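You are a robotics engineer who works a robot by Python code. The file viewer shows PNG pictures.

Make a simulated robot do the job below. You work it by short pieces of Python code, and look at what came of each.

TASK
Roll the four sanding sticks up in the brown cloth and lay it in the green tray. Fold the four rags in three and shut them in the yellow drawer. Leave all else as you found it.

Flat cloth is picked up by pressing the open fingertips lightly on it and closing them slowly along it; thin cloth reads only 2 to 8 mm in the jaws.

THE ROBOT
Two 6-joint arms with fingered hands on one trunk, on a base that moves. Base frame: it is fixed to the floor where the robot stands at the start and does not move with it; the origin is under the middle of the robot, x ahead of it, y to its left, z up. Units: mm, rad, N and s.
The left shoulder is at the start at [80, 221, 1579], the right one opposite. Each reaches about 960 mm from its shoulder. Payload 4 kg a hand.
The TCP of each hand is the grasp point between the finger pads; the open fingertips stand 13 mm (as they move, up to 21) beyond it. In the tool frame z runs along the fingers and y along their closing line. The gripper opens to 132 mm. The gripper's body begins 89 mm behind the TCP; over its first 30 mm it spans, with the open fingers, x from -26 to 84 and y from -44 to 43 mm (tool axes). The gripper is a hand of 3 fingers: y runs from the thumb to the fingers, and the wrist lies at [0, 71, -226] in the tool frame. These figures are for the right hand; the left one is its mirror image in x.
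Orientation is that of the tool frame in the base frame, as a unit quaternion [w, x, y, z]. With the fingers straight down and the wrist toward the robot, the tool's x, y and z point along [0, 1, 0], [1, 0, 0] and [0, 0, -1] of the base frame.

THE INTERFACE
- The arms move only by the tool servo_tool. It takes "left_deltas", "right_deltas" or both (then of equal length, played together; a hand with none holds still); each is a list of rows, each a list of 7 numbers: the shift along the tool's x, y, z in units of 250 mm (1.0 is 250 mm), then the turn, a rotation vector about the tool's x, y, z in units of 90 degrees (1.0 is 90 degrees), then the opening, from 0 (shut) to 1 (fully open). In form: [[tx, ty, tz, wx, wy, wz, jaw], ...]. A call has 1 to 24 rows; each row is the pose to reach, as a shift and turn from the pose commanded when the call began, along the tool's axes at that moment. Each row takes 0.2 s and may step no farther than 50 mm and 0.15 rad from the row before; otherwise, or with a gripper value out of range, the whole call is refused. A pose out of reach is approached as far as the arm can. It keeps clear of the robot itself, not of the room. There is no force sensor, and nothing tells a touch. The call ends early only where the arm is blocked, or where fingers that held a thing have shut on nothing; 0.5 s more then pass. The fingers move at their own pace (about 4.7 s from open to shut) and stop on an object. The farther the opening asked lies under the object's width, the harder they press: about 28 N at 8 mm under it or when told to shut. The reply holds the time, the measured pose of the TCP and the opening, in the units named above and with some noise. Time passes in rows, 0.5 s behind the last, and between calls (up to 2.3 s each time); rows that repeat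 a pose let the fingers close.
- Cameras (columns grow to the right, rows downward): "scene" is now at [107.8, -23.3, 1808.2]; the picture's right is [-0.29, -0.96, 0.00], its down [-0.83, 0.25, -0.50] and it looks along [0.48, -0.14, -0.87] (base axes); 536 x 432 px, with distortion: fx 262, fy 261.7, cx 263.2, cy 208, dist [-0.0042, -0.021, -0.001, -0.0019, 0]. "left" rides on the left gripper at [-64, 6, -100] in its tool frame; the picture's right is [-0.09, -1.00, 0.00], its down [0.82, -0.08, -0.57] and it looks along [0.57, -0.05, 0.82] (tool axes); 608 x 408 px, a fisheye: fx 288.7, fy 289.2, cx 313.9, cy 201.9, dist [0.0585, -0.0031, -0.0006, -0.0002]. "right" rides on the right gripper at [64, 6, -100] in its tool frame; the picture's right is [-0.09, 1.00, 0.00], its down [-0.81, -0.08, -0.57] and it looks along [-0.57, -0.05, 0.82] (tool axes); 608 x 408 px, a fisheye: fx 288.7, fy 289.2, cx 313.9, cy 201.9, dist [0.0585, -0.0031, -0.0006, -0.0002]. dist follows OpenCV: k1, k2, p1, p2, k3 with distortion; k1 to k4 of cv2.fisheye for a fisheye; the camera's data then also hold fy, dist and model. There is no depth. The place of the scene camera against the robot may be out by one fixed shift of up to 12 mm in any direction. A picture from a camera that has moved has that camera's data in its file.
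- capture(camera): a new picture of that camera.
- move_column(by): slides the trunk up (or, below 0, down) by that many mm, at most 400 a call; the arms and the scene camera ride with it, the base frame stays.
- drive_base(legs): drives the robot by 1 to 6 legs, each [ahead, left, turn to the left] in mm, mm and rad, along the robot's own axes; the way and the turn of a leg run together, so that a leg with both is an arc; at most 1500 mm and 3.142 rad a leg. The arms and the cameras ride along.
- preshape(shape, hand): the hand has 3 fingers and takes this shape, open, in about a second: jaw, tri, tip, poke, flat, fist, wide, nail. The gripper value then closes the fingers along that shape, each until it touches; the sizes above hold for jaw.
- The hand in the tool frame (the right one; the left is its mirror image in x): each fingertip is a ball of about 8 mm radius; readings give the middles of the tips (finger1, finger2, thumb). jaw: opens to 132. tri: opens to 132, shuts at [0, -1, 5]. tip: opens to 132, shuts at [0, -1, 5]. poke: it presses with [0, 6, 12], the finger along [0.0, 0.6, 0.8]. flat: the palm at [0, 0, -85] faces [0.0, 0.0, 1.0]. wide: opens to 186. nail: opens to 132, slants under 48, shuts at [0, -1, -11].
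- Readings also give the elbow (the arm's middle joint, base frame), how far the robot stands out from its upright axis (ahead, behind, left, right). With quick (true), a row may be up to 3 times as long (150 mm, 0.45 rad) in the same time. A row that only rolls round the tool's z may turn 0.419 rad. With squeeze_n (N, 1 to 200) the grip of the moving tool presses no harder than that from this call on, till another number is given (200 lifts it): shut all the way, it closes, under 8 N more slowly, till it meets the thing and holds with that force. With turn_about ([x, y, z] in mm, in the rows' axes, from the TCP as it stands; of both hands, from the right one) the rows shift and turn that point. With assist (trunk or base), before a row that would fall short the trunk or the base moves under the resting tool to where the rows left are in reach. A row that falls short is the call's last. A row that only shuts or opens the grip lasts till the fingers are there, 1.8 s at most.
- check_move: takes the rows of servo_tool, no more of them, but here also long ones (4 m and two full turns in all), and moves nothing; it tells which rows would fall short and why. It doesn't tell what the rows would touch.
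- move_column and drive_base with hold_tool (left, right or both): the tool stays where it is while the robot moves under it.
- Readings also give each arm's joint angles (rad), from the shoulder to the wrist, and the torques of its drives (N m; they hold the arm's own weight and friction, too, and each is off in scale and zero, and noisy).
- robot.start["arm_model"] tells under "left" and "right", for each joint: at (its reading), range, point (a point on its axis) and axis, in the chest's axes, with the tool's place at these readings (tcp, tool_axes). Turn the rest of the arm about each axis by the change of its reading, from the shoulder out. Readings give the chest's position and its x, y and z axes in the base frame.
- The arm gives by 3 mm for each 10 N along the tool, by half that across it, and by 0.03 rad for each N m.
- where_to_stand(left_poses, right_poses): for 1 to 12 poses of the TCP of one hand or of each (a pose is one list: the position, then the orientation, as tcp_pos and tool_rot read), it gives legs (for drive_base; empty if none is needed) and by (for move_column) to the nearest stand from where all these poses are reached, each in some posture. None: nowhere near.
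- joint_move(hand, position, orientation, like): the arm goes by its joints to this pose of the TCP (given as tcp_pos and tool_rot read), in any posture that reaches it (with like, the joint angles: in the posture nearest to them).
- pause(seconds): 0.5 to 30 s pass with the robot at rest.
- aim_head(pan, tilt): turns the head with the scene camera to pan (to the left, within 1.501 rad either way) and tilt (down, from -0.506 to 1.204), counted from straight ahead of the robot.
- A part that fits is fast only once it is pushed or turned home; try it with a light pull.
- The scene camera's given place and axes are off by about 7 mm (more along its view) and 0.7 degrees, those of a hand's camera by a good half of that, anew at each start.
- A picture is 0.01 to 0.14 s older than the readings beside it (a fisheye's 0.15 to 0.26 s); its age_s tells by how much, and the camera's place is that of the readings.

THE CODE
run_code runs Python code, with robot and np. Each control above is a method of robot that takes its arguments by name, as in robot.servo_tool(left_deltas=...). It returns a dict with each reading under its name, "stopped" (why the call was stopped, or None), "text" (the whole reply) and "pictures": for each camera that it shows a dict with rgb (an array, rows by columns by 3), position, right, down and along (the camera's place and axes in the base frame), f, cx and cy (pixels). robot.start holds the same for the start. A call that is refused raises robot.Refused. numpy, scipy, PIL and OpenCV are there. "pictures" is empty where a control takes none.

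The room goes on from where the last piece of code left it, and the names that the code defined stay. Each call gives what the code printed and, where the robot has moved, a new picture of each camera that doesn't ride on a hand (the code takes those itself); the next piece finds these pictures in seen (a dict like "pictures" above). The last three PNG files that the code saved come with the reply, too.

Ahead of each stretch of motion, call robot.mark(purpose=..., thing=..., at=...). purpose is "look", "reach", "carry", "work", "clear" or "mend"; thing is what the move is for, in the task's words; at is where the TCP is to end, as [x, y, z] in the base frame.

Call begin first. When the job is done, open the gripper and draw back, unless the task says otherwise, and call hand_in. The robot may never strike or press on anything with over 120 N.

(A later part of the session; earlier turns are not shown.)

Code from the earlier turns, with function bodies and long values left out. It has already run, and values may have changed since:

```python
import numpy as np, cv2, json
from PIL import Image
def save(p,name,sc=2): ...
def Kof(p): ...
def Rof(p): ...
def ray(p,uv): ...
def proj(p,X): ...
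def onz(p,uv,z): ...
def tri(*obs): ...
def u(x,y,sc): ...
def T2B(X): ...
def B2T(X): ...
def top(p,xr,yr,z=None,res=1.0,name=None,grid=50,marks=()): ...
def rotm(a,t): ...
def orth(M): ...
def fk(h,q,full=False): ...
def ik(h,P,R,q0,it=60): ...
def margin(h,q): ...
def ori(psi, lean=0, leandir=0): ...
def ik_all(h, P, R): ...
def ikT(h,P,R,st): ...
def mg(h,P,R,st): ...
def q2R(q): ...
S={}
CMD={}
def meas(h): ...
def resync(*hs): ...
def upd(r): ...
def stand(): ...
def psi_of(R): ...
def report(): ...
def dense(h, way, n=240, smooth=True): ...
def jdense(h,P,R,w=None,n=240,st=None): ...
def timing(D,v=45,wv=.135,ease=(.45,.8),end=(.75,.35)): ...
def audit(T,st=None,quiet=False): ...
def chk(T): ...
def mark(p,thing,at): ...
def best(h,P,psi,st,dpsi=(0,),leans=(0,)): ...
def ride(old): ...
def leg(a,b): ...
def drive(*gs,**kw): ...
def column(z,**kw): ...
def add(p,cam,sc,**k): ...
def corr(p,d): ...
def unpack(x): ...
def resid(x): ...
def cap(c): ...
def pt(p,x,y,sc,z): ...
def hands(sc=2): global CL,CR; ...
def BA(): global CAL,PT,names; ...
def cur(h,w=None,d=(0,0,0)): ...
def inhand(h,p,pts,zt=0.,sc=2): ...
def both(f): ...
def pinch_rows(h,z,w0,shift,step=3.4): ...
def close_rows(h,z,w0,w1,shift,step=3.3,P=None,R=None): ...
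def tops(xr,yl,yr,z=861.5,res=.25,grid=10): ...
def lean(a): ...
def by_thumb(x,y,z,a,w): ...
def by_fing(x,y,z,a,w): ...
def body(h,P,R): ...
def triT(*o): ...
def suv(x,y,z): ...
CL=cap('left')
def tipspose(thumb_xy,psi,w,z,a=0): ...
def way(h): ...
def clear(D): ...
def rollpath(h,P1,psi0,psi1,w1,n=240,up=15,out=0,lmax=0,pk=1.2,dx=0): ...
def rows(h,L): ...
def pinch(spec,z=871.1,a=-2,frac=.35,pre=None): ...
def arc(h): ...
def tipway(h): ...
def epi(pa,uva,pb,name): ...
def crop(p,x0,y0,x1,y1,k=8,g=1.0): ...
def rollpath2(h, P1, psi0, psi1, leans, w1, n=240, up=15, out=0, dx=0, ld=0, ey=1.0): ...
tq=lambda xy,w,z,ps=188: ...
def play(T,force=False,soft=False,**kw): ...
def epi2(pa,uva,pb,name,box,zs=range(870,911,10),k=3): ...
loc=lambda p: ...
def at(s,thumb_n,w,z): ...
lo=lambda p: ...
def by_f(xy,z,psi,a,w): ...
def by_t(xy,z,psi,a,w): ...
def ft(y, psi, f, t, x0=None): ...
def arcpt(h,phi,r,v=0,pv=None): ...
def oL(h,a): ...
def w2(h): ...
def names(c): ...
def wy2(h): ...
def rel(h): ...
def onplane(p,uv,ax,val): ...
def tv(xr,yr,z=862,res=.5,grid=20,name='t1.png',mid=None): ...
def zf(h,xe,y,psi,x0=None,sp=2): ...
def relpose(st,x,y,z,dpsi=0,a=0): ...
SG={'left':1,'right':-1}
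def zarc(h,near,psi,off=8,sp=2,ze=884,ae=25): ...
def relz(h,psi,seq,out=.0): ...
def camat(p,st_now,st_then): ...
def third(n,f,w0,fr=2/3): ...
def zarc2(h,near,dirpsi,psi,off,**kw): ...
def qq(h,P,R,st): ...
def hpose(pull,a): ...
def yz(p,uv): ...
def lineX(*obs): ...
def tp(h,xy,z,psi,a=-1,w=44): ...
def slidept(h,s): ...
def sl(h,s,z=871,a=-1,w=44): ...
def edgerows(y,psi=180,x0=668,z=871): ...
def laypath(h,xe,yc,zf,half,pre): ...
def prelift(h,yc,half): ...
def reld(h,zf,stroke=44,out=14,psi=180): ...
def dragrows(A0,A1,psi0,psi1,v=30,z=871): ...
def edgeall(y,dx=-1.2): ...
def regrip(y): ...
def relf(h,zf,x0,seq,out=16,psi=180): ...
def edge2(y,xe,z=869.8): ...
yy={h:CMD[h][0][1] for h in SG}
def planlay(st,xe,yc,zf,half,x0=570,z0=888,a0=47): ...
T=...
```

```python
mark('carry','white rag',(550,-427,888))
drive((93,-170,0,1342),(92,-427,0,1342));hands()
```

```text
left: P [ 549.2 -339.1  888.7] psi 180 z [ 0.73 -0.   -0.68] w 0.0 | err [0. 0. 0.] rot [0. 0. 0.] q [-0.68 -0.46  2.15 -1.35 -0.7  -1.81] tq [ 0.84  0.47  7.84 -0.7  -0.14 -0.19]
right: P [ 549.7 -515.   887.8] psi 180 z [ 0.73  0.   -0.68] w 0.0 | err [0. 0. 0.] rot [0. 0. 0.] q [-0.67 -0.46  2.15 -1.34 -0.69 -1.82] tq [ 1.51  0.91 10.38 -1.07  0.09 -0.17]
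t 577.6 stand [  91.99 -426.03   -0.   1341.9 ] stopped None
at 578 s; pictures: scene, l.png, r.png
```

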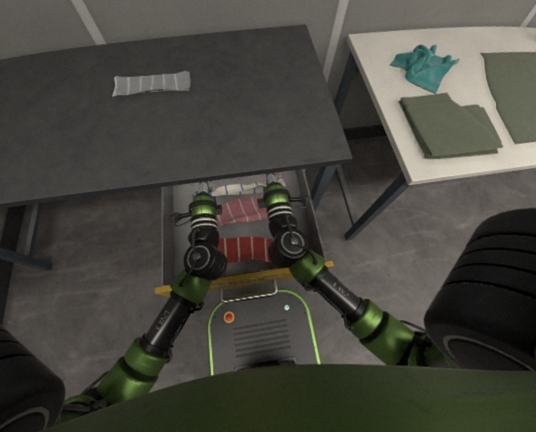

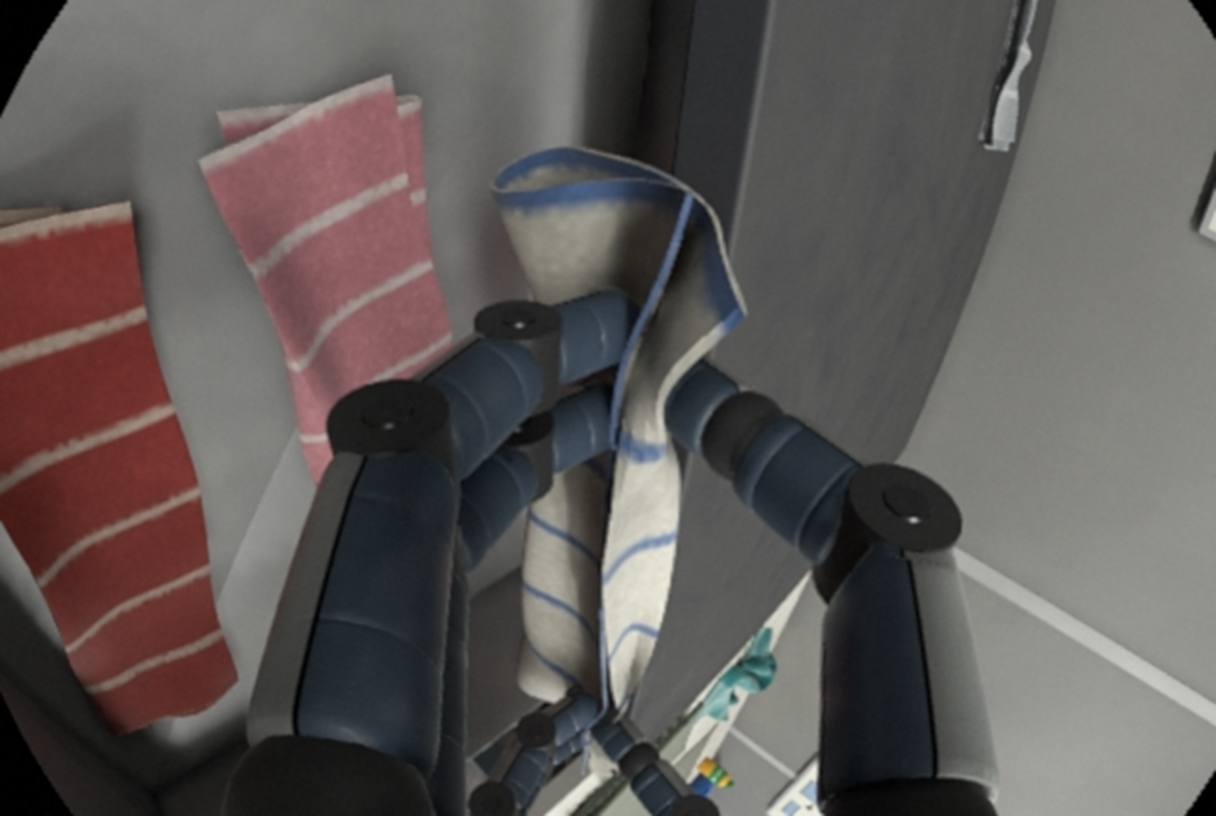

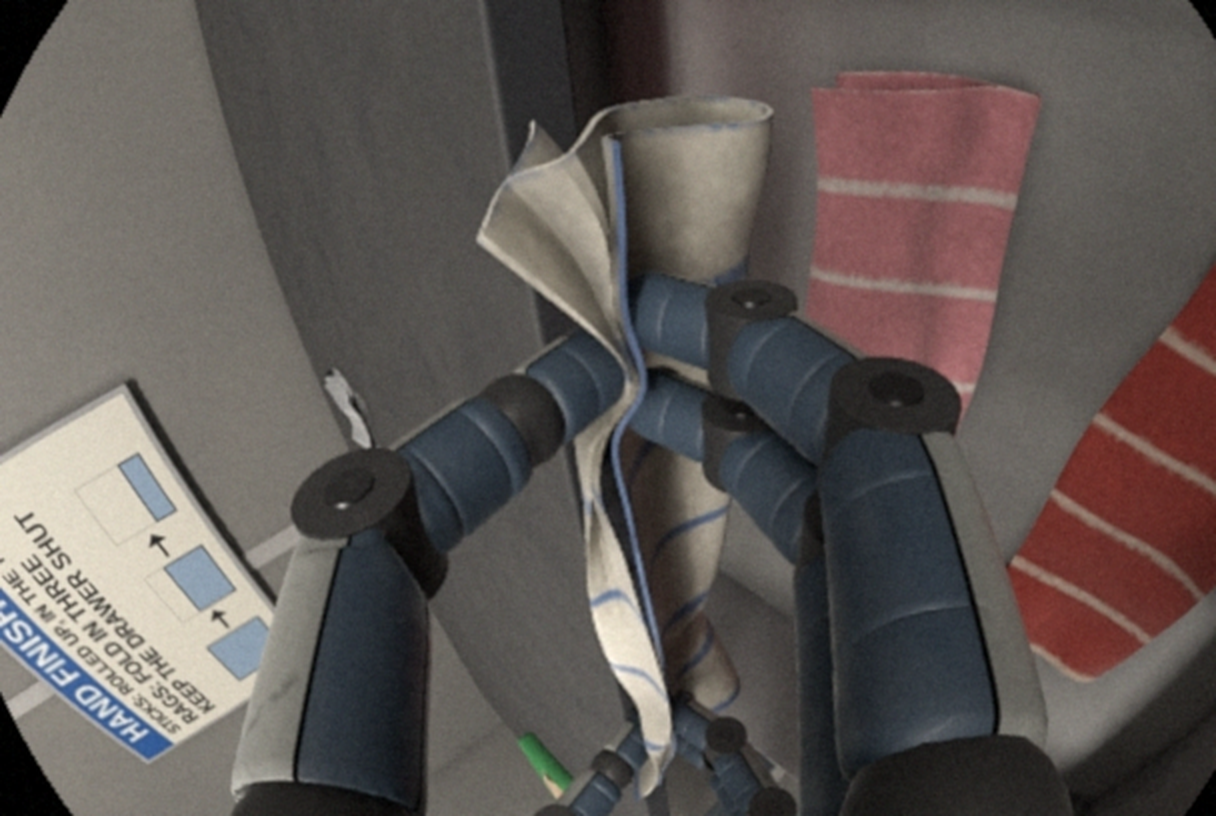

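```python
print('left end',triT((CL,u(497,187,2)),(CR,u(738,698,2))))
print('right end',triT((CL,u(530,690,2)),(CR,u(771,112,2))))
for n,p,xy in(('pink L near',CL,(200,160)),('pink L far top',CL,(390,76)),('pink L far',CL,(421,98)),('pink L near bot',CL,(218,113)),('pink R far',CR,(813,88)),('pink R near',CR,(1040,97))):
    print(n,pt(p,*xy,2,719).round())
```

```text
left end (array([ 547.32, -306.88,  841.87]), array([0.2, 0.2]))
right end (array([ 552.07, -559.06,  835.49]), array([2.3, 2.3]))
pink L near [ 501. -308.  719.]
pink L far top [ 581. -289.  719.]
pink L far [ 595. -299.  719.]
pink L near bot [ 510. -293.  719.]
pink R far [ 606. -553.  719.]
pink R near [ 512. -561.  719.]
at 578 s; pictures: none, as the robot has not moved
```

```python
yy={h:CMD[h][0][1] for h in SG}
W=((555,852,48),(577,813,50),(595,788,50),(596,771,48),(582,757,42),(566,750,34),(554,747,26))
T=timing({h:dense(h,[((x,yy[h],z),ori(180,a,0),0) for x,z,a in W]) for h in SG},v=lambda s:np.interp(s,[0,.4,.6,1],[32,28,14,12]),wv=.1)
print(len(T['left']),audit(T))
for P,R,w in T['left']: print(P.round(),(P+R@np.array([0,-52,-45])).round(),end=';')
mark('carry','white rag',(554,-427,747))
play(T,soft=True,squeeze_n=25);report();hands()
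```

```text
left 11 rows; margin 0.47 at 0 [-0.68 -0.45  2.1  -1.41 -0.68 -1.75] max joint step 0.23 elbow min 1.68
right 11 rows; margin 0.47 at 0 [-0.66 -0.46  2.1  -1.4  -0.67 -1.75] max joint step 0.24 elbow min 1.69
11 True
[ 550. -339.  876.] [ 552. -339.  944.];[ 555. -339.  853.] [ 556. -339.  922.];[ 567. -339.  828.] [ 567. -339.  897.];[ 582. -339.  806.] [ 581. -339.  875.];[ 595. -339.  785.] [ 595. -339.  854.];[ 594. -339.  766.] [ 597. -339.  834.];[ 583. -339.  757.] [ 591. -339.  826.];[ 572. -339.  752.] [ 586. -339.  819.];[ 562. -339.  749.] [ 583. -339.  815.];[ 556. -339.  747.] [ 581. -339.  811.];[ 554. -339.  747.] [ 581. -339.  810.];left: P [ 553.8 -339.4  747.1] psi 180 z [ 0.44 -0.   -0.9 ] w 0.0 | err [-0.2 -0.3  0.1] rot [-1. -2. -6.] q [-0.55 -0.32  1.84 -0.91 -0.64 -2.1 ] tq [ 1.    3.5   7.73 -0.36  0.29 -0.13]
right: P [ 554.7 -513.6  747.3] psi 180 z [ 0.44 -0.   -0.9 ] w 0.0 | err [0.7 1.4 0.3] rot [-2.  1. -2.] q [-0.54 -0.32  1.84 -0.91 -0.64 -2.1 ] tq [ 0.98  4.01 10.62 -0.6   0.22 -0.09]
t 580.3 stand [  92.39 -425.09   -0.   1341.9 ] stopped None
at 580 s; pictures: scene, l.png, r.png
```

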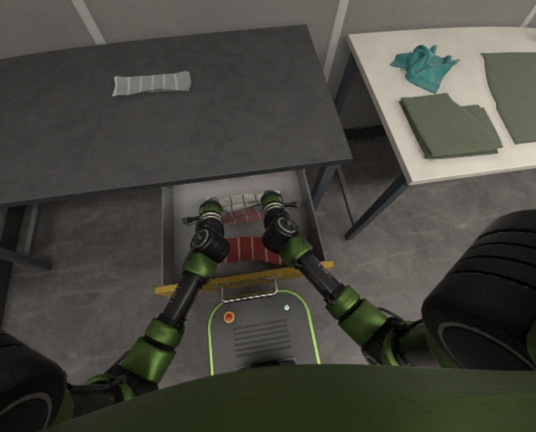

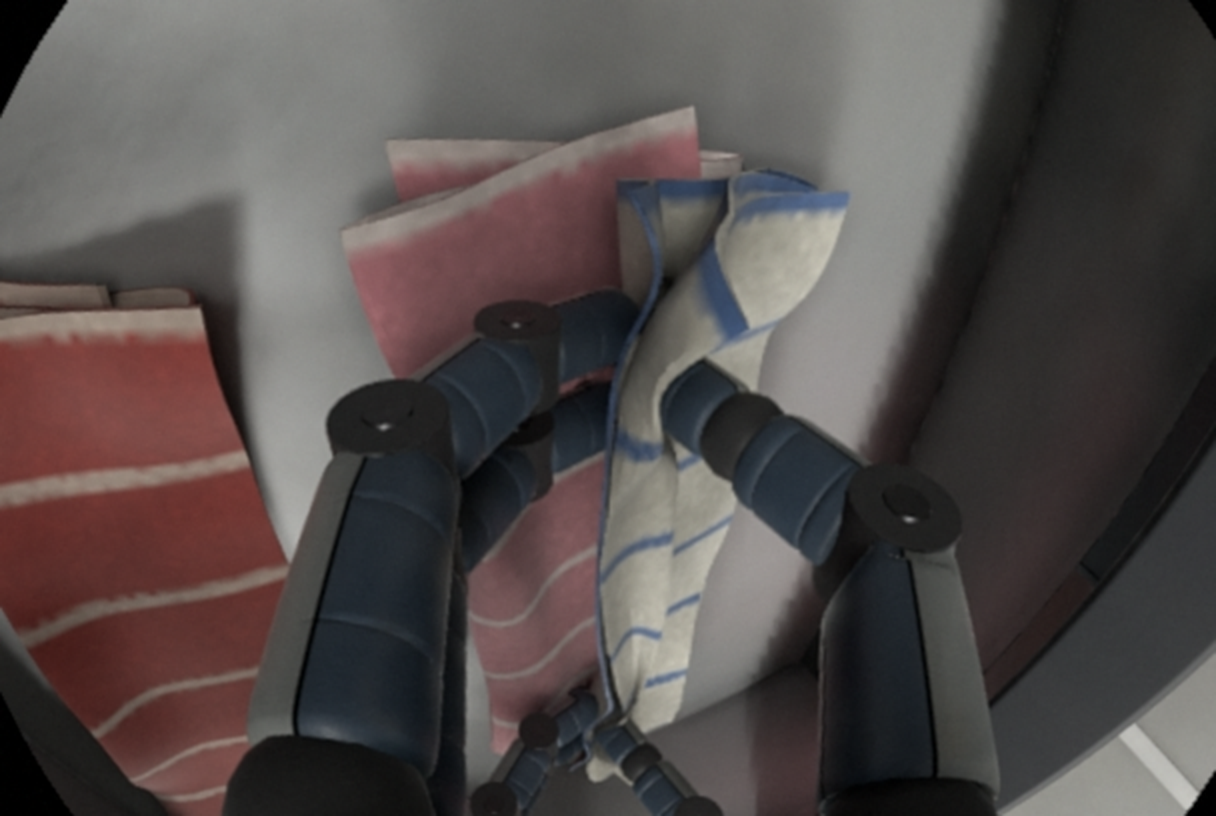

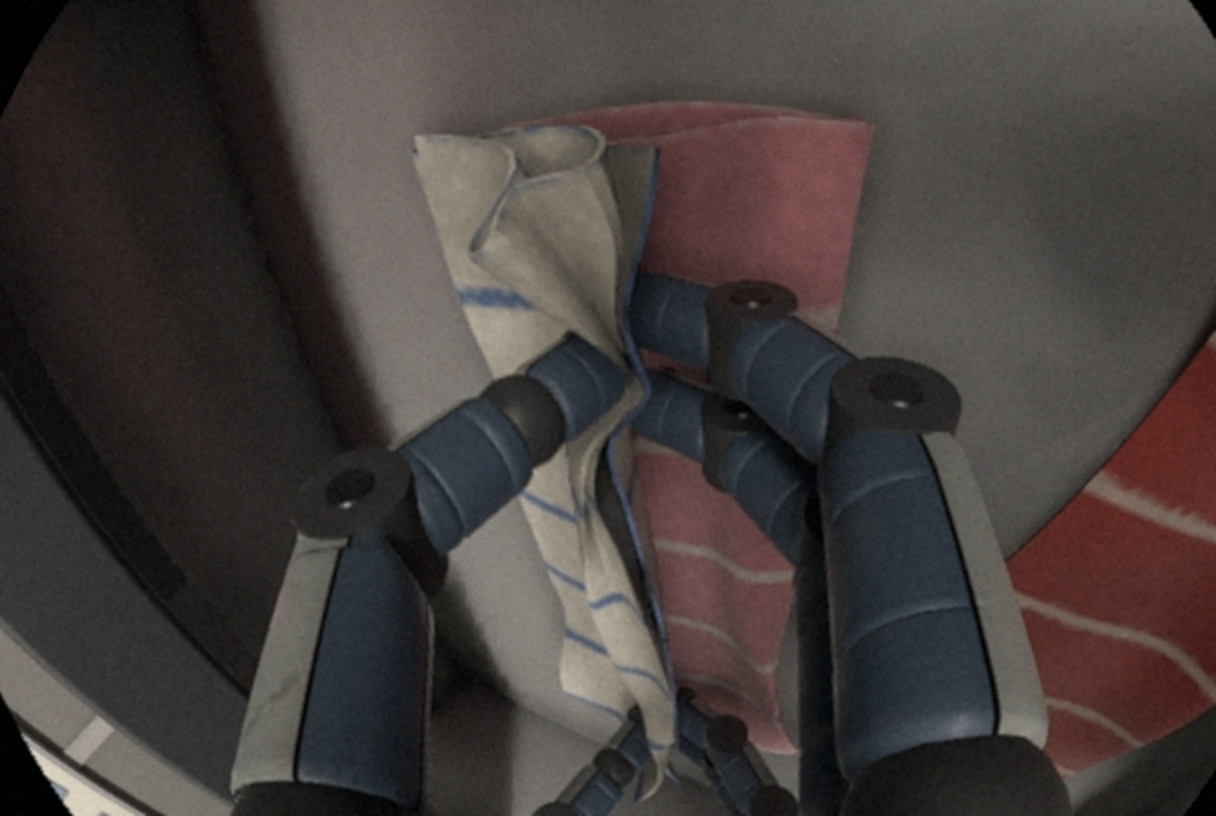

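```python
for n,p,xy,z in(('L far top',CL,(848,193),722),('L corner',CL,(619,182),724),('L mid',CL,(770,330),724),('R far',CR,(415,136),720),('R mid',CR,(500,440),722),('R bot',CR,(610,146),724)):
    print(n,pt(p,*xy,2,z).round())
print(triT((CL,u(848,193,2)),(CR,u(563,688,2))),triT((CL,u(672,722,2)),(CR,u(415,136,2))))
Image.fromarray(np.hstack([crop(CL,570,120,870,420,5,.8),crop(CR,400,90,700,390,5,.8)])).save('c.png')
```

```text
L far top [ 631. -306.  722.]
L corner [ 557. -302.  724.]
L mid [ 610. -347.  724.]
R far [ 625. -560.  720.]
R mid [ 619. -460.  722.]
R bot [ 564. -555.  724.]
(array([ 620.21, -303.05,  731.72]), array([0., 0.])) (array([ 600.75, -562.91,  741.76]), array([0.6, 0.6]))
at 580 s; pictures: c.png
```

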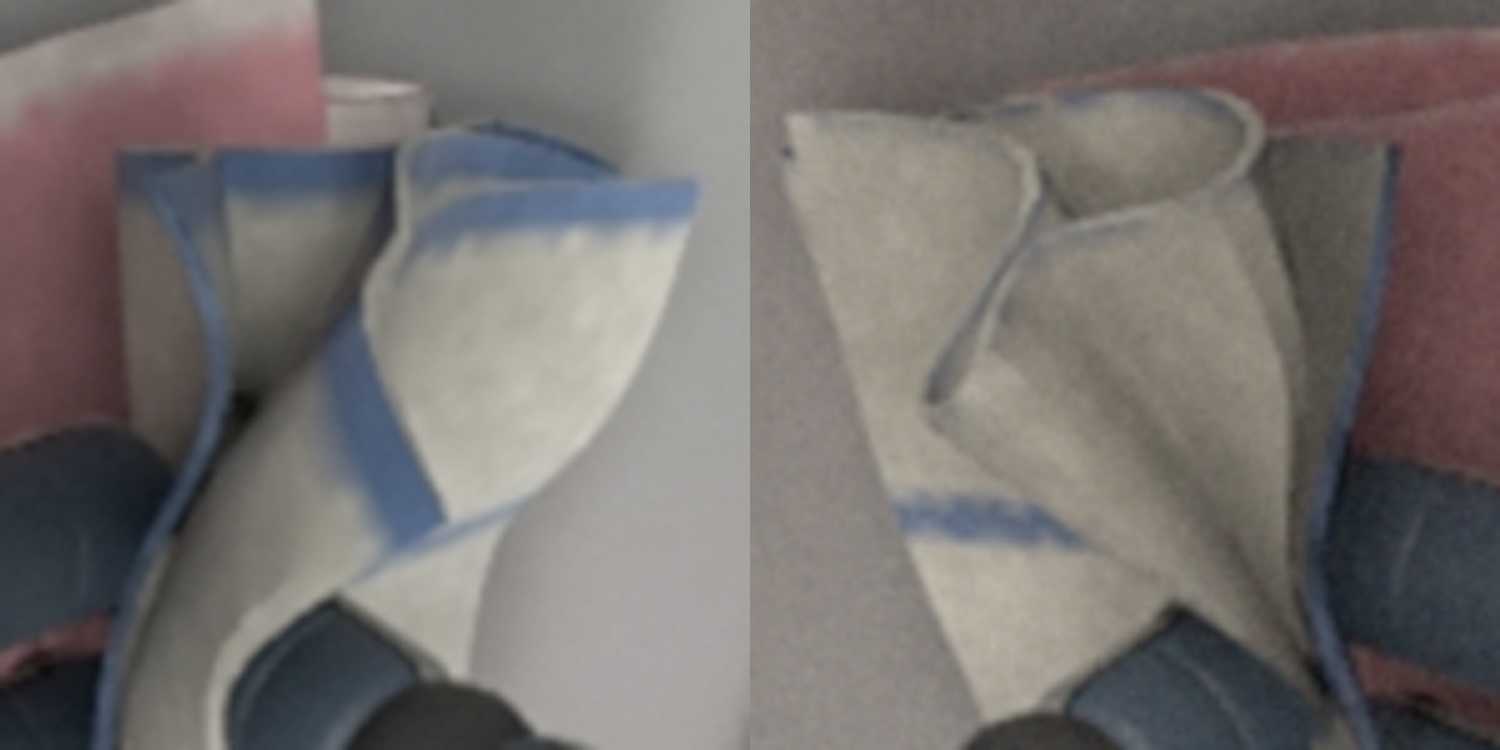

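```python
T={h:reld(h,723.5,stroke=42,out=14) for h in SG};print(audit(T))
mark('clear','white rag',T['left'][-1][0]*.5+T['right'][-1][0]*.5)
play(T,soft=True);report();hands();tv((320,680),(-660,-180),z=728,res=.7)
```

```text
left 11 rows; margin 0.39 at 10 [-0.48 -0.31  2.12 -0.38 -1.1  -2.61] max joint step 0.13 elbow min 1.85
right 11 rows; margin 0.37 at 10 [-0.46 -0.32  2.12 -0.37 -1.09 -2.63] max joint step 0.13 elbow min 1.85
True
left: P [ 496.6 -324.5  799.5] psi 180 z [ 0.11 -0.01 -0.99] w 32.0 | err [-0.   0.5 -0.4] rot [-6. -1. -2.] q [-0.48 -0.32  2.13 -0.38 -1.09 -2.61] tq [ 0.49  3.63  7.86 -0.11  0.53 -0.03]
right: P [ 497.1 -528.   800. ] psi -180 z [ 0.11 -0.01 -0.99] w 32.5 | err [0.5 1.  0.1] rot [-6. -1. -1.] q [-0.48 -0.32  2.13 -0.39 -1.09 -2.62] tq [ 0.19  4.62 10.21 -0.25  0.45 -0.04]
t 583.1 stand [  92.41 -424.99   -0.   1341.9 ] stopped None
at 583 s; pictures: scene, l.png, r.png, t1.png
```

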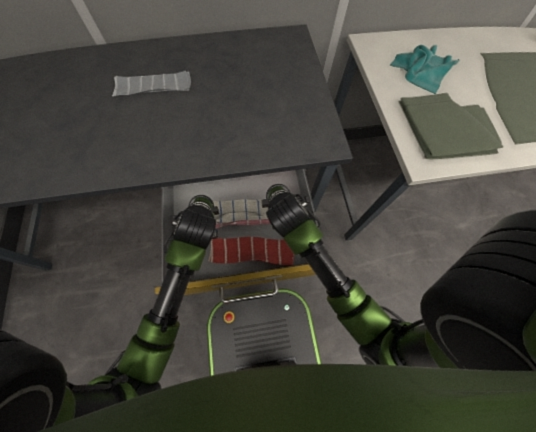

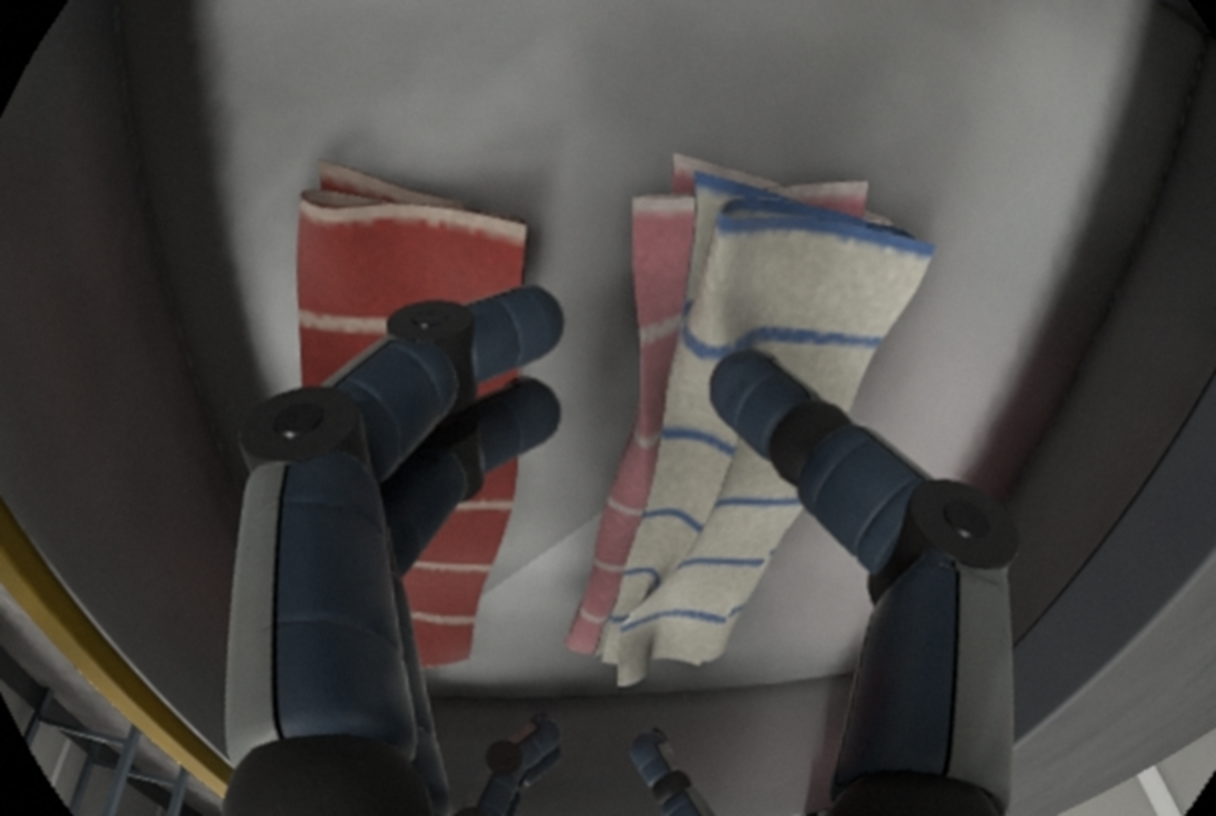

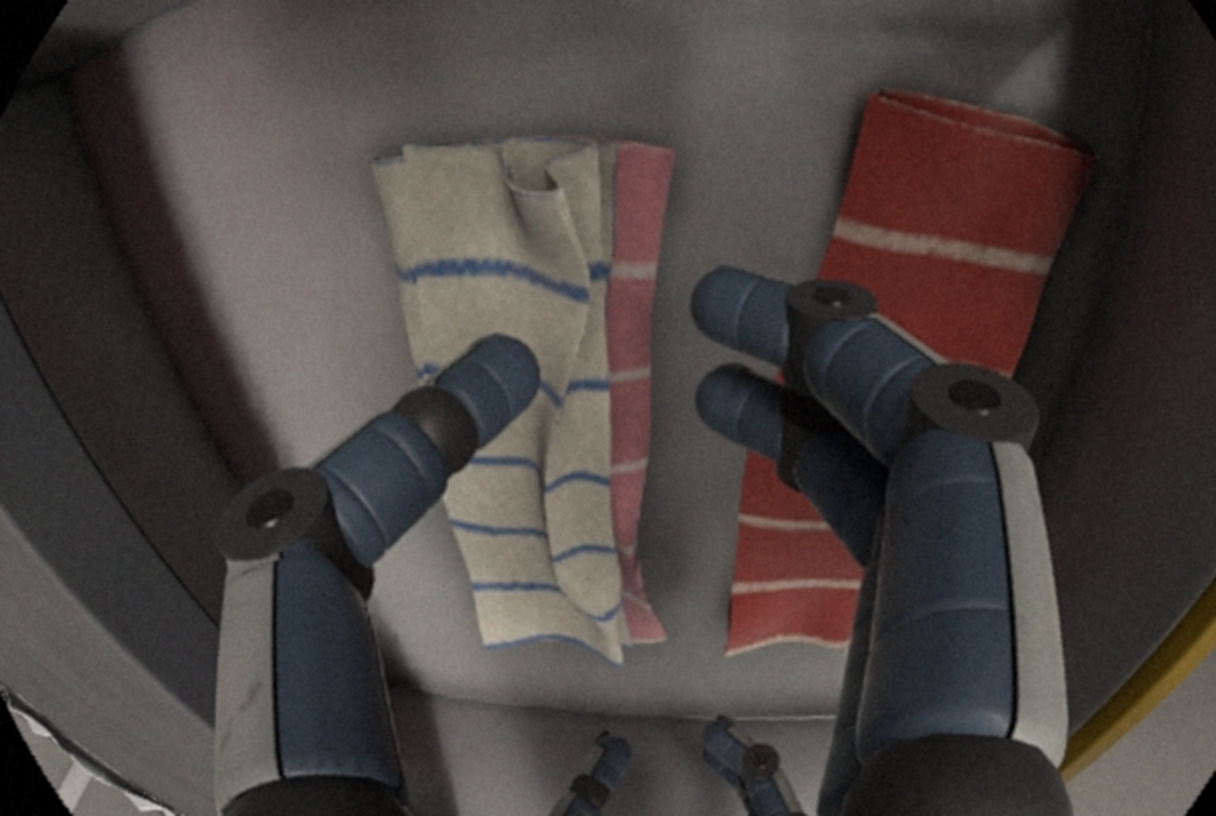

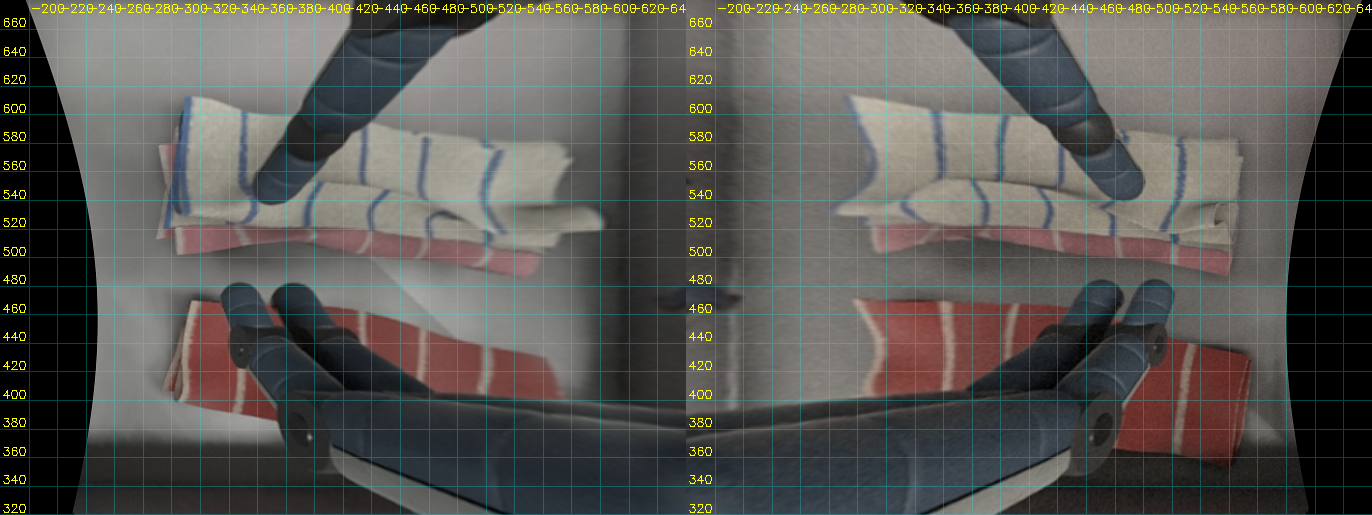

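```python
Image.fromarray(crop(CL,540,130,960,710,4,.8)).save('c1.png');Image.fromarray(crop(CR,350,110,710,690,4,.8)).save('c2.png')
tv((460,640),(-620,-260),z=735,res=.5)
```

```text
at 583 s; pictures: c1.png, c2.png, t1.png
```

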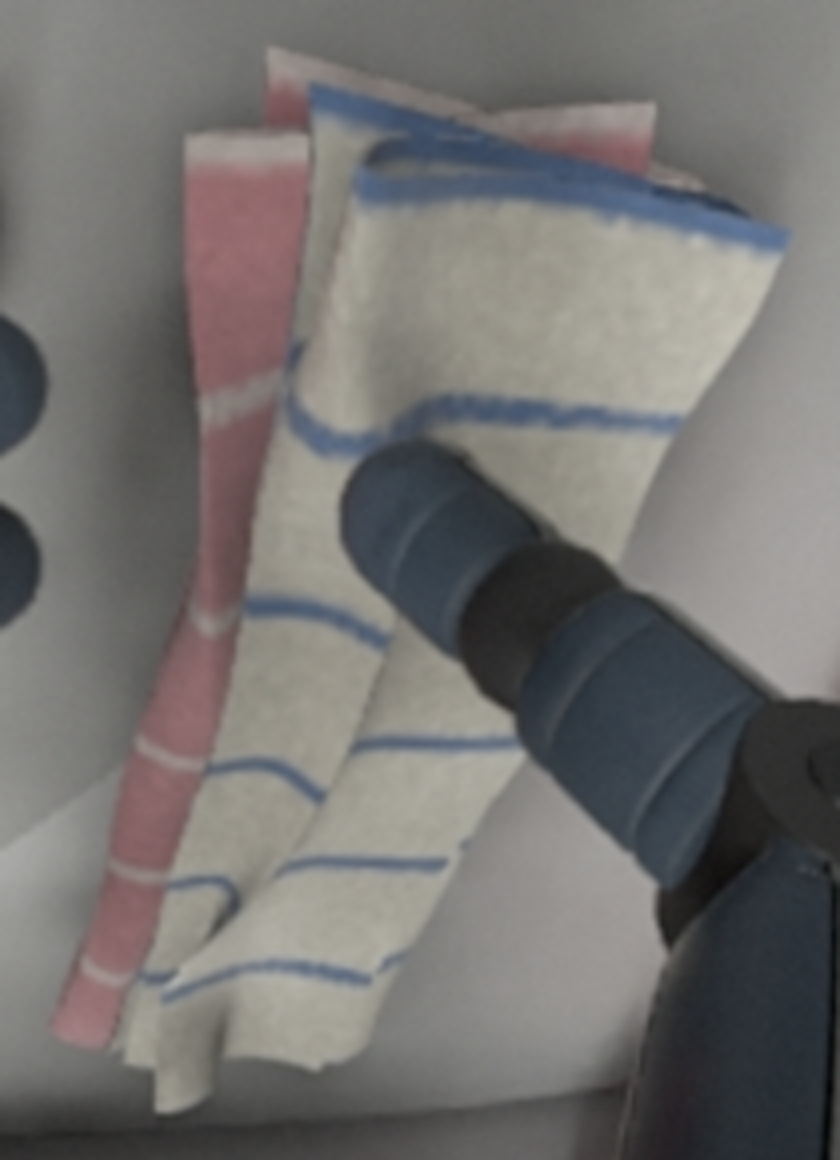

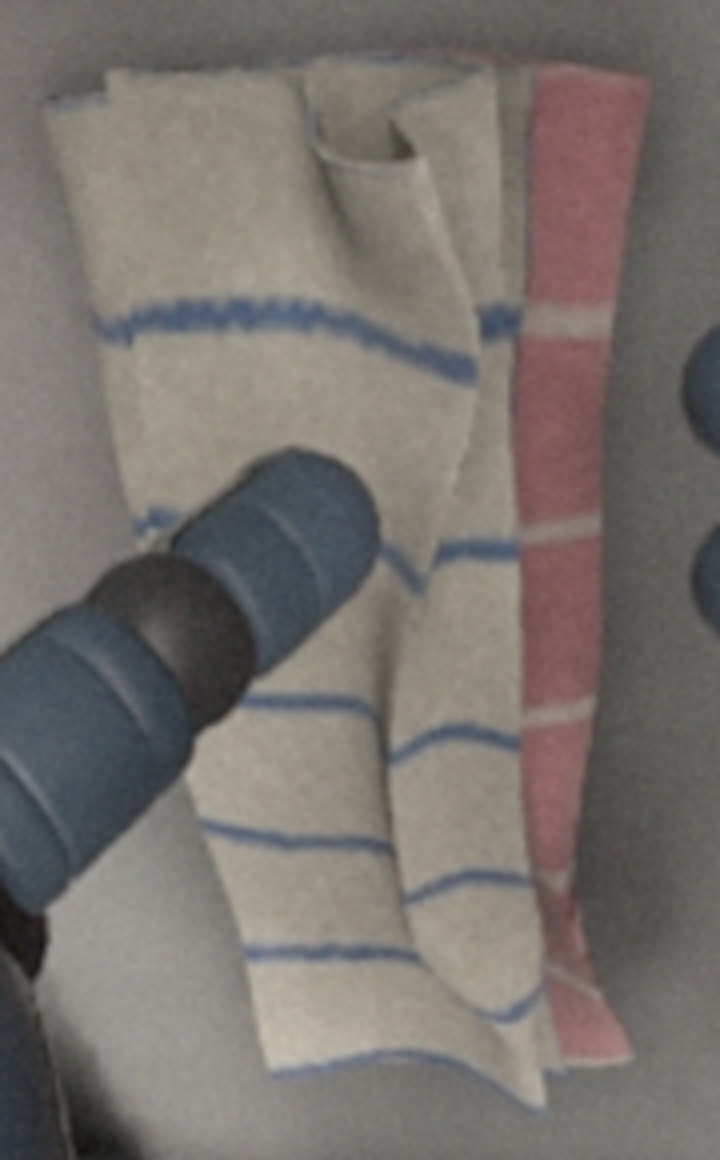

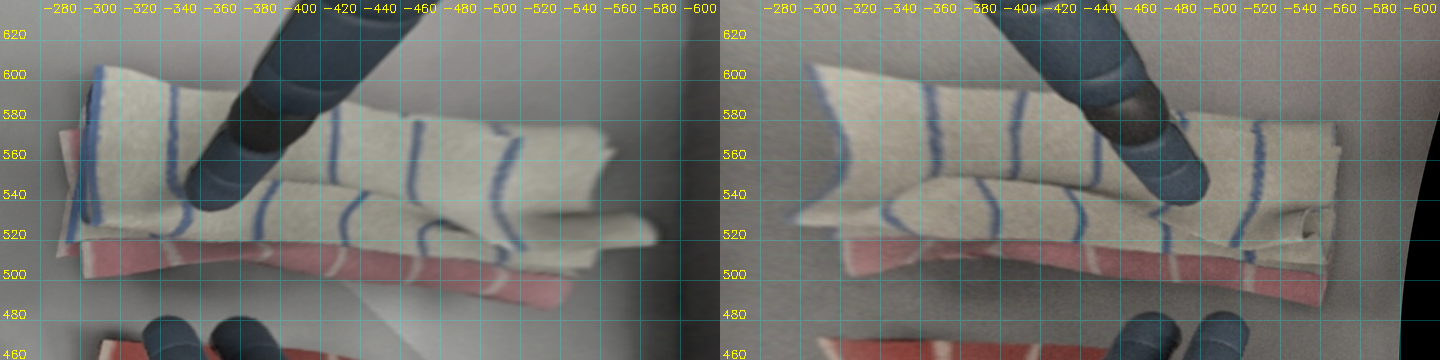

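```python
P,R=meas('left')
print([k for k in S.keys()])
for k in S:
    if 'tip' in k or 'finger' in k: print(k,S[k])
def intool(p,h,xy,xt=0):
    P,R=meas(h);o=R.T@(B2T(p['position'])-P);d=R.T@B2T(ray(p,u(*xy,2)))[0];return (o+d*(xt-o[0])/d[0]).round(1)
for n,xy,xt in(('thumb tip',(752,392),0),('thumb j2',(812,438),0),('thumb knuckle disc',(963,520),-11),('kn outer',(1017,535),-5),('link outer',(1012,650),-5),('link outer',(1012,760),-5),('link outer',(1008,812),-5),('f knuckle',(298,425),-23),('f outer',(232,600),-17),('f outer',(226,750),-17),('f j2',(428,322),-22)):
    print(n,intool(CL,'left',xy,xt))
for n,a,b in(('s3 flat',(760,501),(500,461)),('s4 flat',(722,562),(430,372))):
    print(n,triT((CL,u(*a,2)),(CR,u(*b,2))))
tv((460,640),(-620,-260),z=724,res=.5)
```

```text
['stopped', 'text', 'time', 'left_tcp_pos', 'left_tool_rot', 'left_grip_width', 'left_shape', 'left_fingertips', 'left_joint angles', 'left_joint torques', 'left_elbow', 'right_tcp_pos', 'right_tool_rot', 'right_grip_width', 'right_shape', 'right_fingertips', 'right_joint angles', 'right_joint torques', 'right_elbow', 'trunk travel left (down, up)', 'robot x, y, heading', 'stands out', 'chest position', 'chest axes', 'head pan, tilt', 'arm_model', 'taken', "left joints allow a turn about the tool's z of", "right joints allow a turn about the tool's z of", 'stopped in row 19 (left hand)', 'stopped in row 2 (left hand)', 'stopped in row 9 (right hand)', 'stopped in row 15 (left hand)']
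left_fingertips [[-12.0, 23.4, 4.8], [11.9, 23.6, 4.6], [0.1, -25.8, 4.1]]
right_fingertips [[12.3, 24.2, 5.3], [-12.3, 23.4, 5.4], [0.0, -25.0, 4.3]]
thumb tip [  0.  -25.3   0.7]
thumb j2 [  0.  -35.2 -14.5]
thumb knuckle disc [-11.  -49.  -47.7]
kn outer [ -5.  -65.3 -45.6]
link outer [ -5.  -51.7 -67.9]
link outer [ -5.  -44.2 -83.7]
link outer [ -5. -41. -90.]
f knuckle [-23.   46.  -49.7]
f outer [-17.   45.8 -72.6]
f outer [-17.   39.1 -88.5]
f j2 [-22.   37.4 -18.8]
s3 flat (array([ 570.66, -437.06,  723.51]), array([3.1, 3.1]))
s4 flat (array([ 574.22, -486.56,  724.89]), array([9.4, 9.4]))
at 583 s; pictures: t1.png
```

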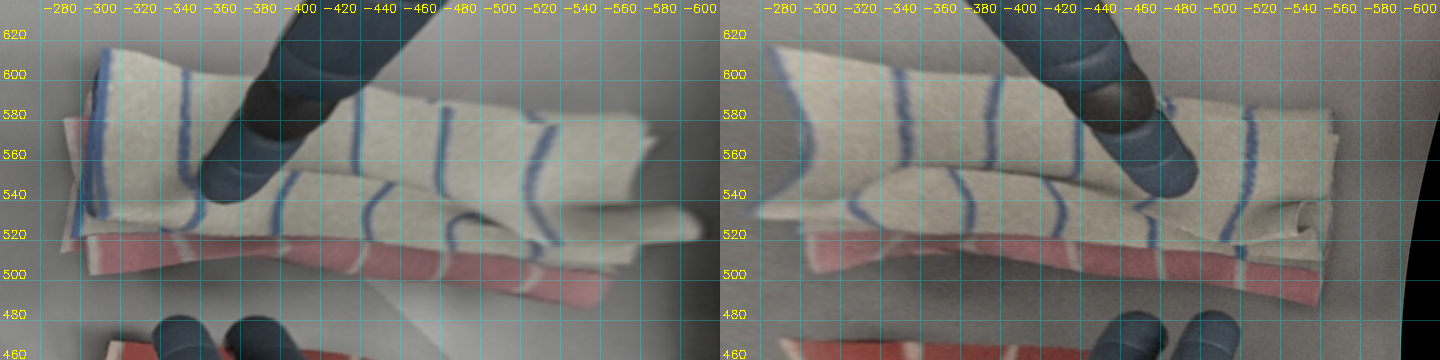

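```python
def spread(xt,y,zt,zfi,w):
    # thumb ball at (xt,y,zt), finger balls at height zfi
    a=-np.degrees(np.arcsin((zfi-zt+.7)/(w+17)));return by_t((xt,y),zt,180,a,w)
XT={'left':(583,583),'right':(567,570)};YS={'left':-392,'right':-522}
D={'left':dense('left',[by_t((548,-365),775,180,6,16),by_t((574,-388),756,180,4,8),by_t((583,-392),738,180,0,8)]),
   'right':dense('right',[by_t((545,-524),780,180,4,16),by_t((564,-522),762,180,2,8),by_t((567,-522),738,180,0,8)])}
T=timing(D,v=24)
for h in SG:
    x0,x1=XT[h];y=YS[h]
    T[h]+=[spread(x0,y,730,730,8),spread(x0,y,727.5,729,8)]
    ws=np.linspace(13,68,12)
    T[h]+=[spread(x0+(x1-x0)*i/11,y,[727,726.5][min(i,1)] if i<2 else 726,729.5 if i<1 else 730.3,w) for i,w in enumerate(ws)]
    T[h]+=[spread(x1,y,728,733,68),spread(x1,y,742,746,68)]
C={h:list(CMD[h]) for h in SG}
print(len(T['left']),audit(T))
# clearance of the hand's far side from the slab edge
OUT=lambda w:np.array([[0,-(55+.3*w),-45],[0,-(47+.15*w),-68],[0,-46,-90],[0,-46,-115],[0,-46,-140]])
def slabgap(L):
    g=[]
    for P,R,w in L:
        o=OUT(w);o=np.array([np.interp(np.linspace(0,4,41),np.arange(5),c) for c in o.T]).T;X=P+o@R.T
        d=np.hypot(np.maximum(628-X[:,0],0),np.maximum(np.maximum(828-X[:,2],X[:,2]-861),0));g.append(d.min())
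    return np.round(g)
print(slabgap(T['left']),slabgap(T['right']))
```

```text
left 23 rows; margin 0.39 at 10 [-0.49  0.05  1.61 -0.28 -1.17 -2.61] max joint step 0.08 elbow min 1.61
right 23 rows; margin 0.24 at 10 [-0.35 -0.06  1.73 -0.2  -1.15 -2.76] max joint step 0.06 elbow min 1.73
23 True
[67. 58. 46. 32. 21. 15. 11.  8.  0.  0.  0.  2.  6. 10. 14. 18. 21. 24. 27. 30. 33. 32. 30.] [66. 56. 43. 29. 26. 27. 27. 24. 16. 15. 14. 17. 21. 25. 29. 32. 35. 38. 41. 44. 46. 45. 41.]
at 583 s; pictures: none, as the robot has not moved
```

```python
T=timing(D,v=24)
for h in SG:
    x0,x1=XT[h];y=YS[h]
    T[h]+=[spread(x0,y,731,730.5,8),spread(x0,y,728,728,8)]
    ws=np.linspace(13,68,12)
    for i,w in enumerate(ws):
        zt=[727.6,727.2,726.8,726.4][i] if i<4 else 726
        T[h].append(spread(x0+(x1-x0)*i/11,y,zt,zt+min(4.3,.9*(i+1)),w))
    T[h]+=[spread(x1,y,728,733,68),spread(x1-2,y,742,746,68)]
    T[h]+=[by_t((x1-14,y+SG[h]*8),765,180,0,62),by_t((x1-30,y+SG[h]*16),792,180,4,56)]
print(slabgap(T['left']),slabgap(T['right']),audit(T))
assert slabgap(T['left']).min()>=7
n0=len(T['left'])
mark('work','white rag',T['left'][-5][0]*.5+T['right'][-5][0]*.5)
play({h:T[h][:-2] for h in SG},soft=True);report();hands();tv((460,640),(-620,-260),z=724,res=.5)
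TREST={h:T[h][-2:] for h in SG}
```

```text
left 25 rows; margin 0.41 at 0 [-0.5  -0.29  2.09 -0.39 -1.1  -2.59] max joint step 0.12 elbow min 1.64
right 25 rows; margin 0.26 at 12 [-0.36 -0.09  1.76 -0.22 -1.11 -2.74] max joint step 0.12 elbow min 1.76
[67. 58. 46. 32. 21. 15. 11. 10.  8.  7.  7.  7.  8. 10. 14. 18. 21. 24. 27. 30. 33. 32. 32. 29. 43.] [66. 56. 43. 29. 26. 27. 27. 26. 24. 23. 23. 23. 24. 25. 29. 32. 35. 38. 41. 44. 46. 45. 42. 40. 56.] True
left: P [ 538.9 -391.8  748.1] psi -180 z [-0.05 -0.   -1.  ] w 69.4 | err [ 0.1  0.2 -0.2] rot [-3. -1.  2.] q [-0.55 -0.06  1.77 -0.35 -1.17 -2.55] tq [ 0.84  8.54  7.29 -0.05  0.38 -0.06]
right: P [ 525.9 -521.7  748.1] psi 180 z [-0.05  0.   -1.  ] w 68.1 | err [ 0.2  0.3 -0.2] rot [ 1. -3. -1.] q [-0.4  -0.16  1.88 -0.26 -1.12 -2.7 ] tq [-0.28  6.4   9.99 -0.37  0.37  0.03]
t 588.3 stand [  92.88 -425.19   -0.   1341.8 ] stopped None
at 588 s; pictures: scene, l.png, r.png, t1.png
```

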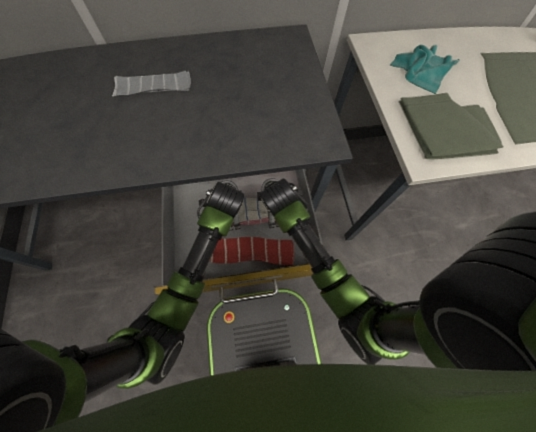

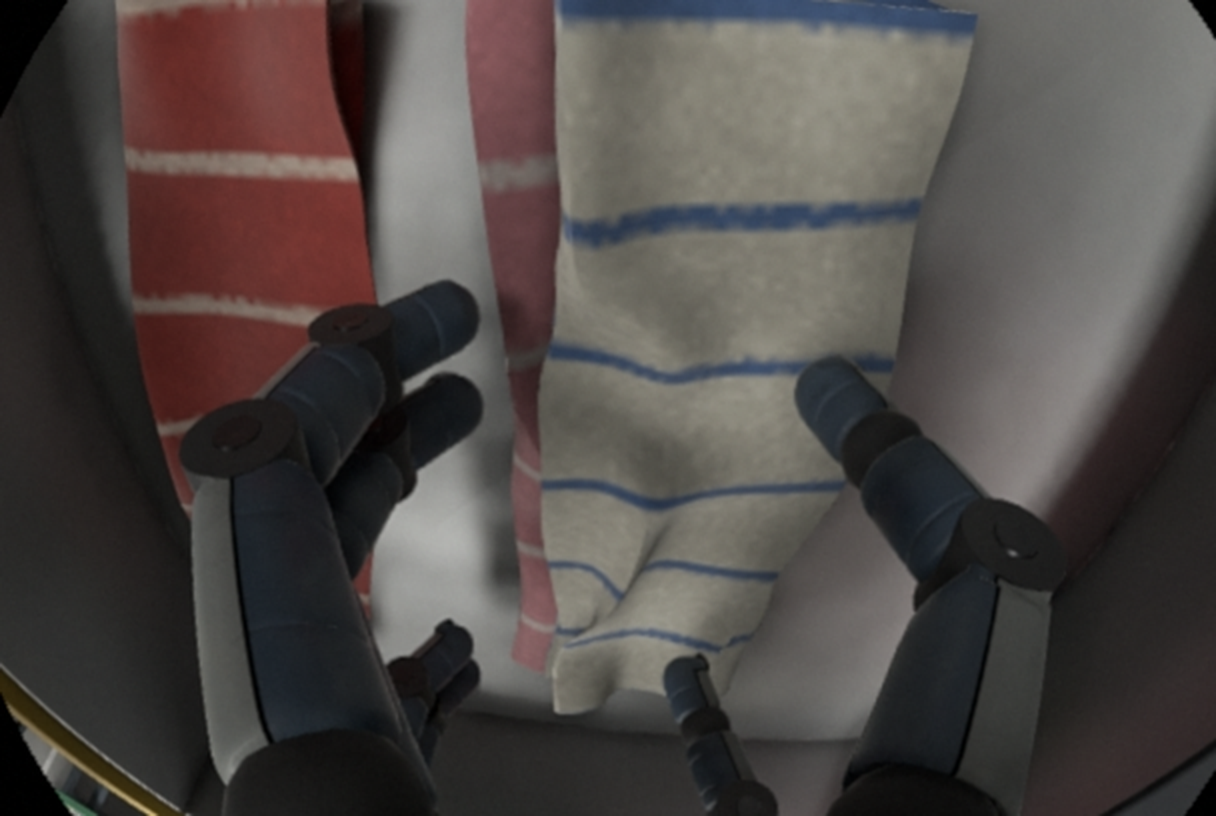

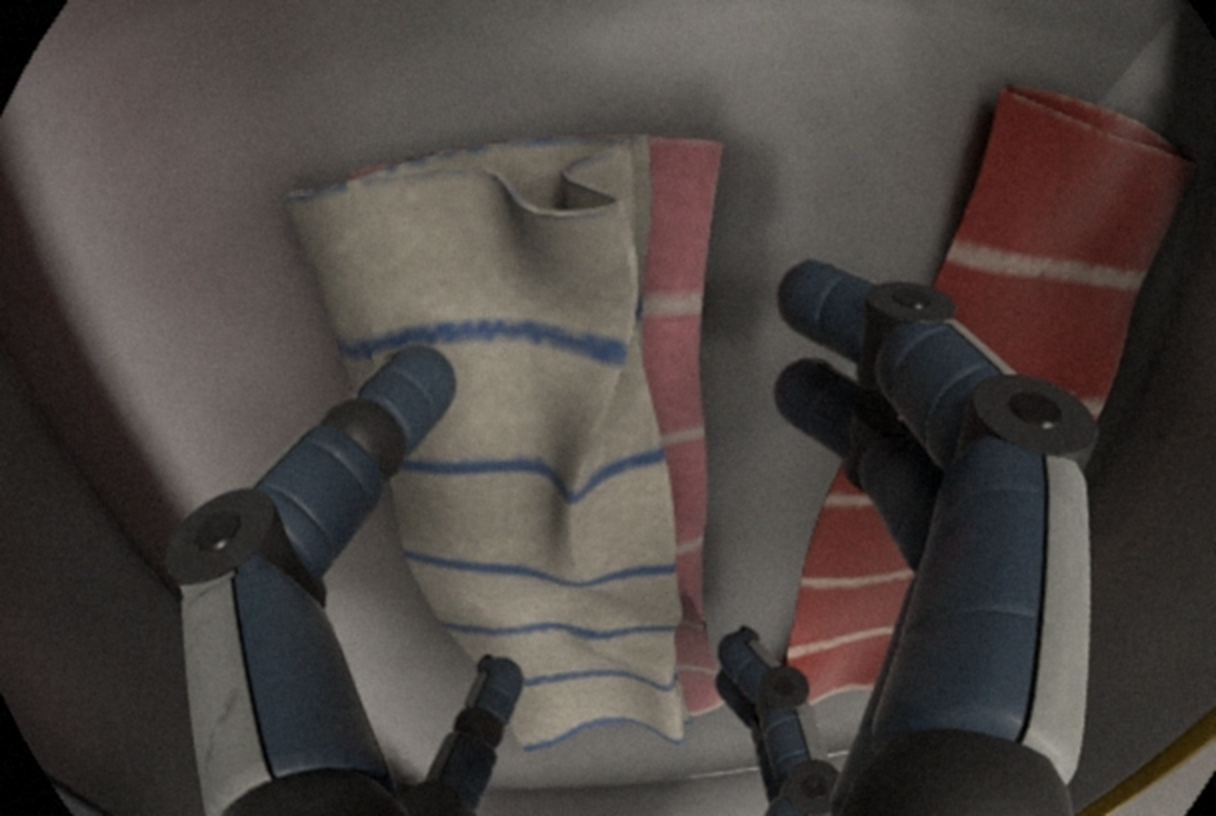

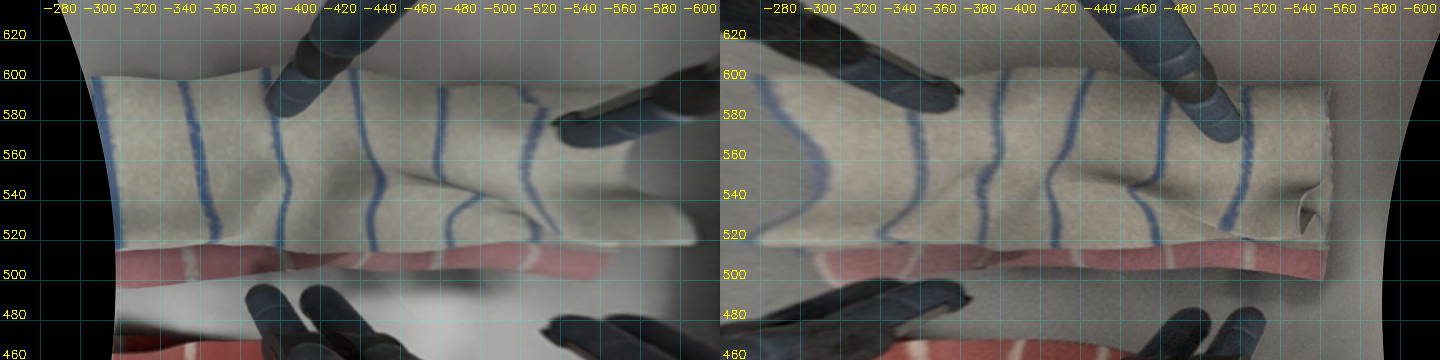

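```python
st=stand()
D={}
for h in SG:
    P,R=relpose(st,772,SG[h]*88,922,0,0);y0=CMD[h][0][1];f=lambda s:y0+(P[1]-y0)*s
    D[h]=dense(h,[((522,f(.25),800),ori(180,5,0),56),((528,f(.6),880),ori(180,10,0),46),((600,f(.9),932),ori(180,10,0),44),((730,f(1),934),ori(180,5,0),44),(P,R,44)])
T=timing(D,v=46);print(len(T['left']),audit(T),slabgap(T['left']),slabgap(T['right']))
print([tuple(P.round()) for P,R,w in T['left']])
```

```text
left 13 rows; margin 0.09 at 10 [-0.23  0.63  1.31 -0.16 -1.23 -2.91] max joint step 0.23 elbow min 0.98
right 13 rows; margin 0.09 at 10 [-0.23  0.63  1.31 -0.16 -1.23 -2.92] max joint step 0.23 elbow min 0.99
13 True [ 29.  38.  53.  88. 111. 127. 127. 125. 124. 120. 114. 109. 106.] [ 34.  39.  56.  90. 113. 127. 126. 125. 124. 120. 114. 109. 106.]
[(np.float64(531.0), np.float64(-387.0), np.float64(766.0)), (np.float64(522.0), np.float64(-379.0), np.float64(799.0)), (np.float64(524.0), np.float64(-369.0), np.float64(841.0)), (np.float64(529.0), np.float64(-358.0), np.float64(884.0)), (np.float64(557.0), np.float64(-349.0), np.float64(915.0)), (np.float64(597.0), np.float64(-343.0), np.float64(932.0)), (np.float64(641.0), np.float64(-340.0), np.float64(933.0)), (np.float64(685.0), np.float64(-338.0), np.float64(934.0)), (np.float64(729.0), np.float64(-337.0), np.float64(934.0)), (np.float64(773.0), np.float64(-337.0), np.float64(932.0)), (np.float64(817.0), np.float64(-337.0), np.float64(928.0)), (np.float64(850.0), np.float64(-337.0), np.float64(924.0)), (np.float64(865.0), np.float64(-337.0), np.float64(922.0))]
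at 588 s; pictures: none, as the robot has not moved
```

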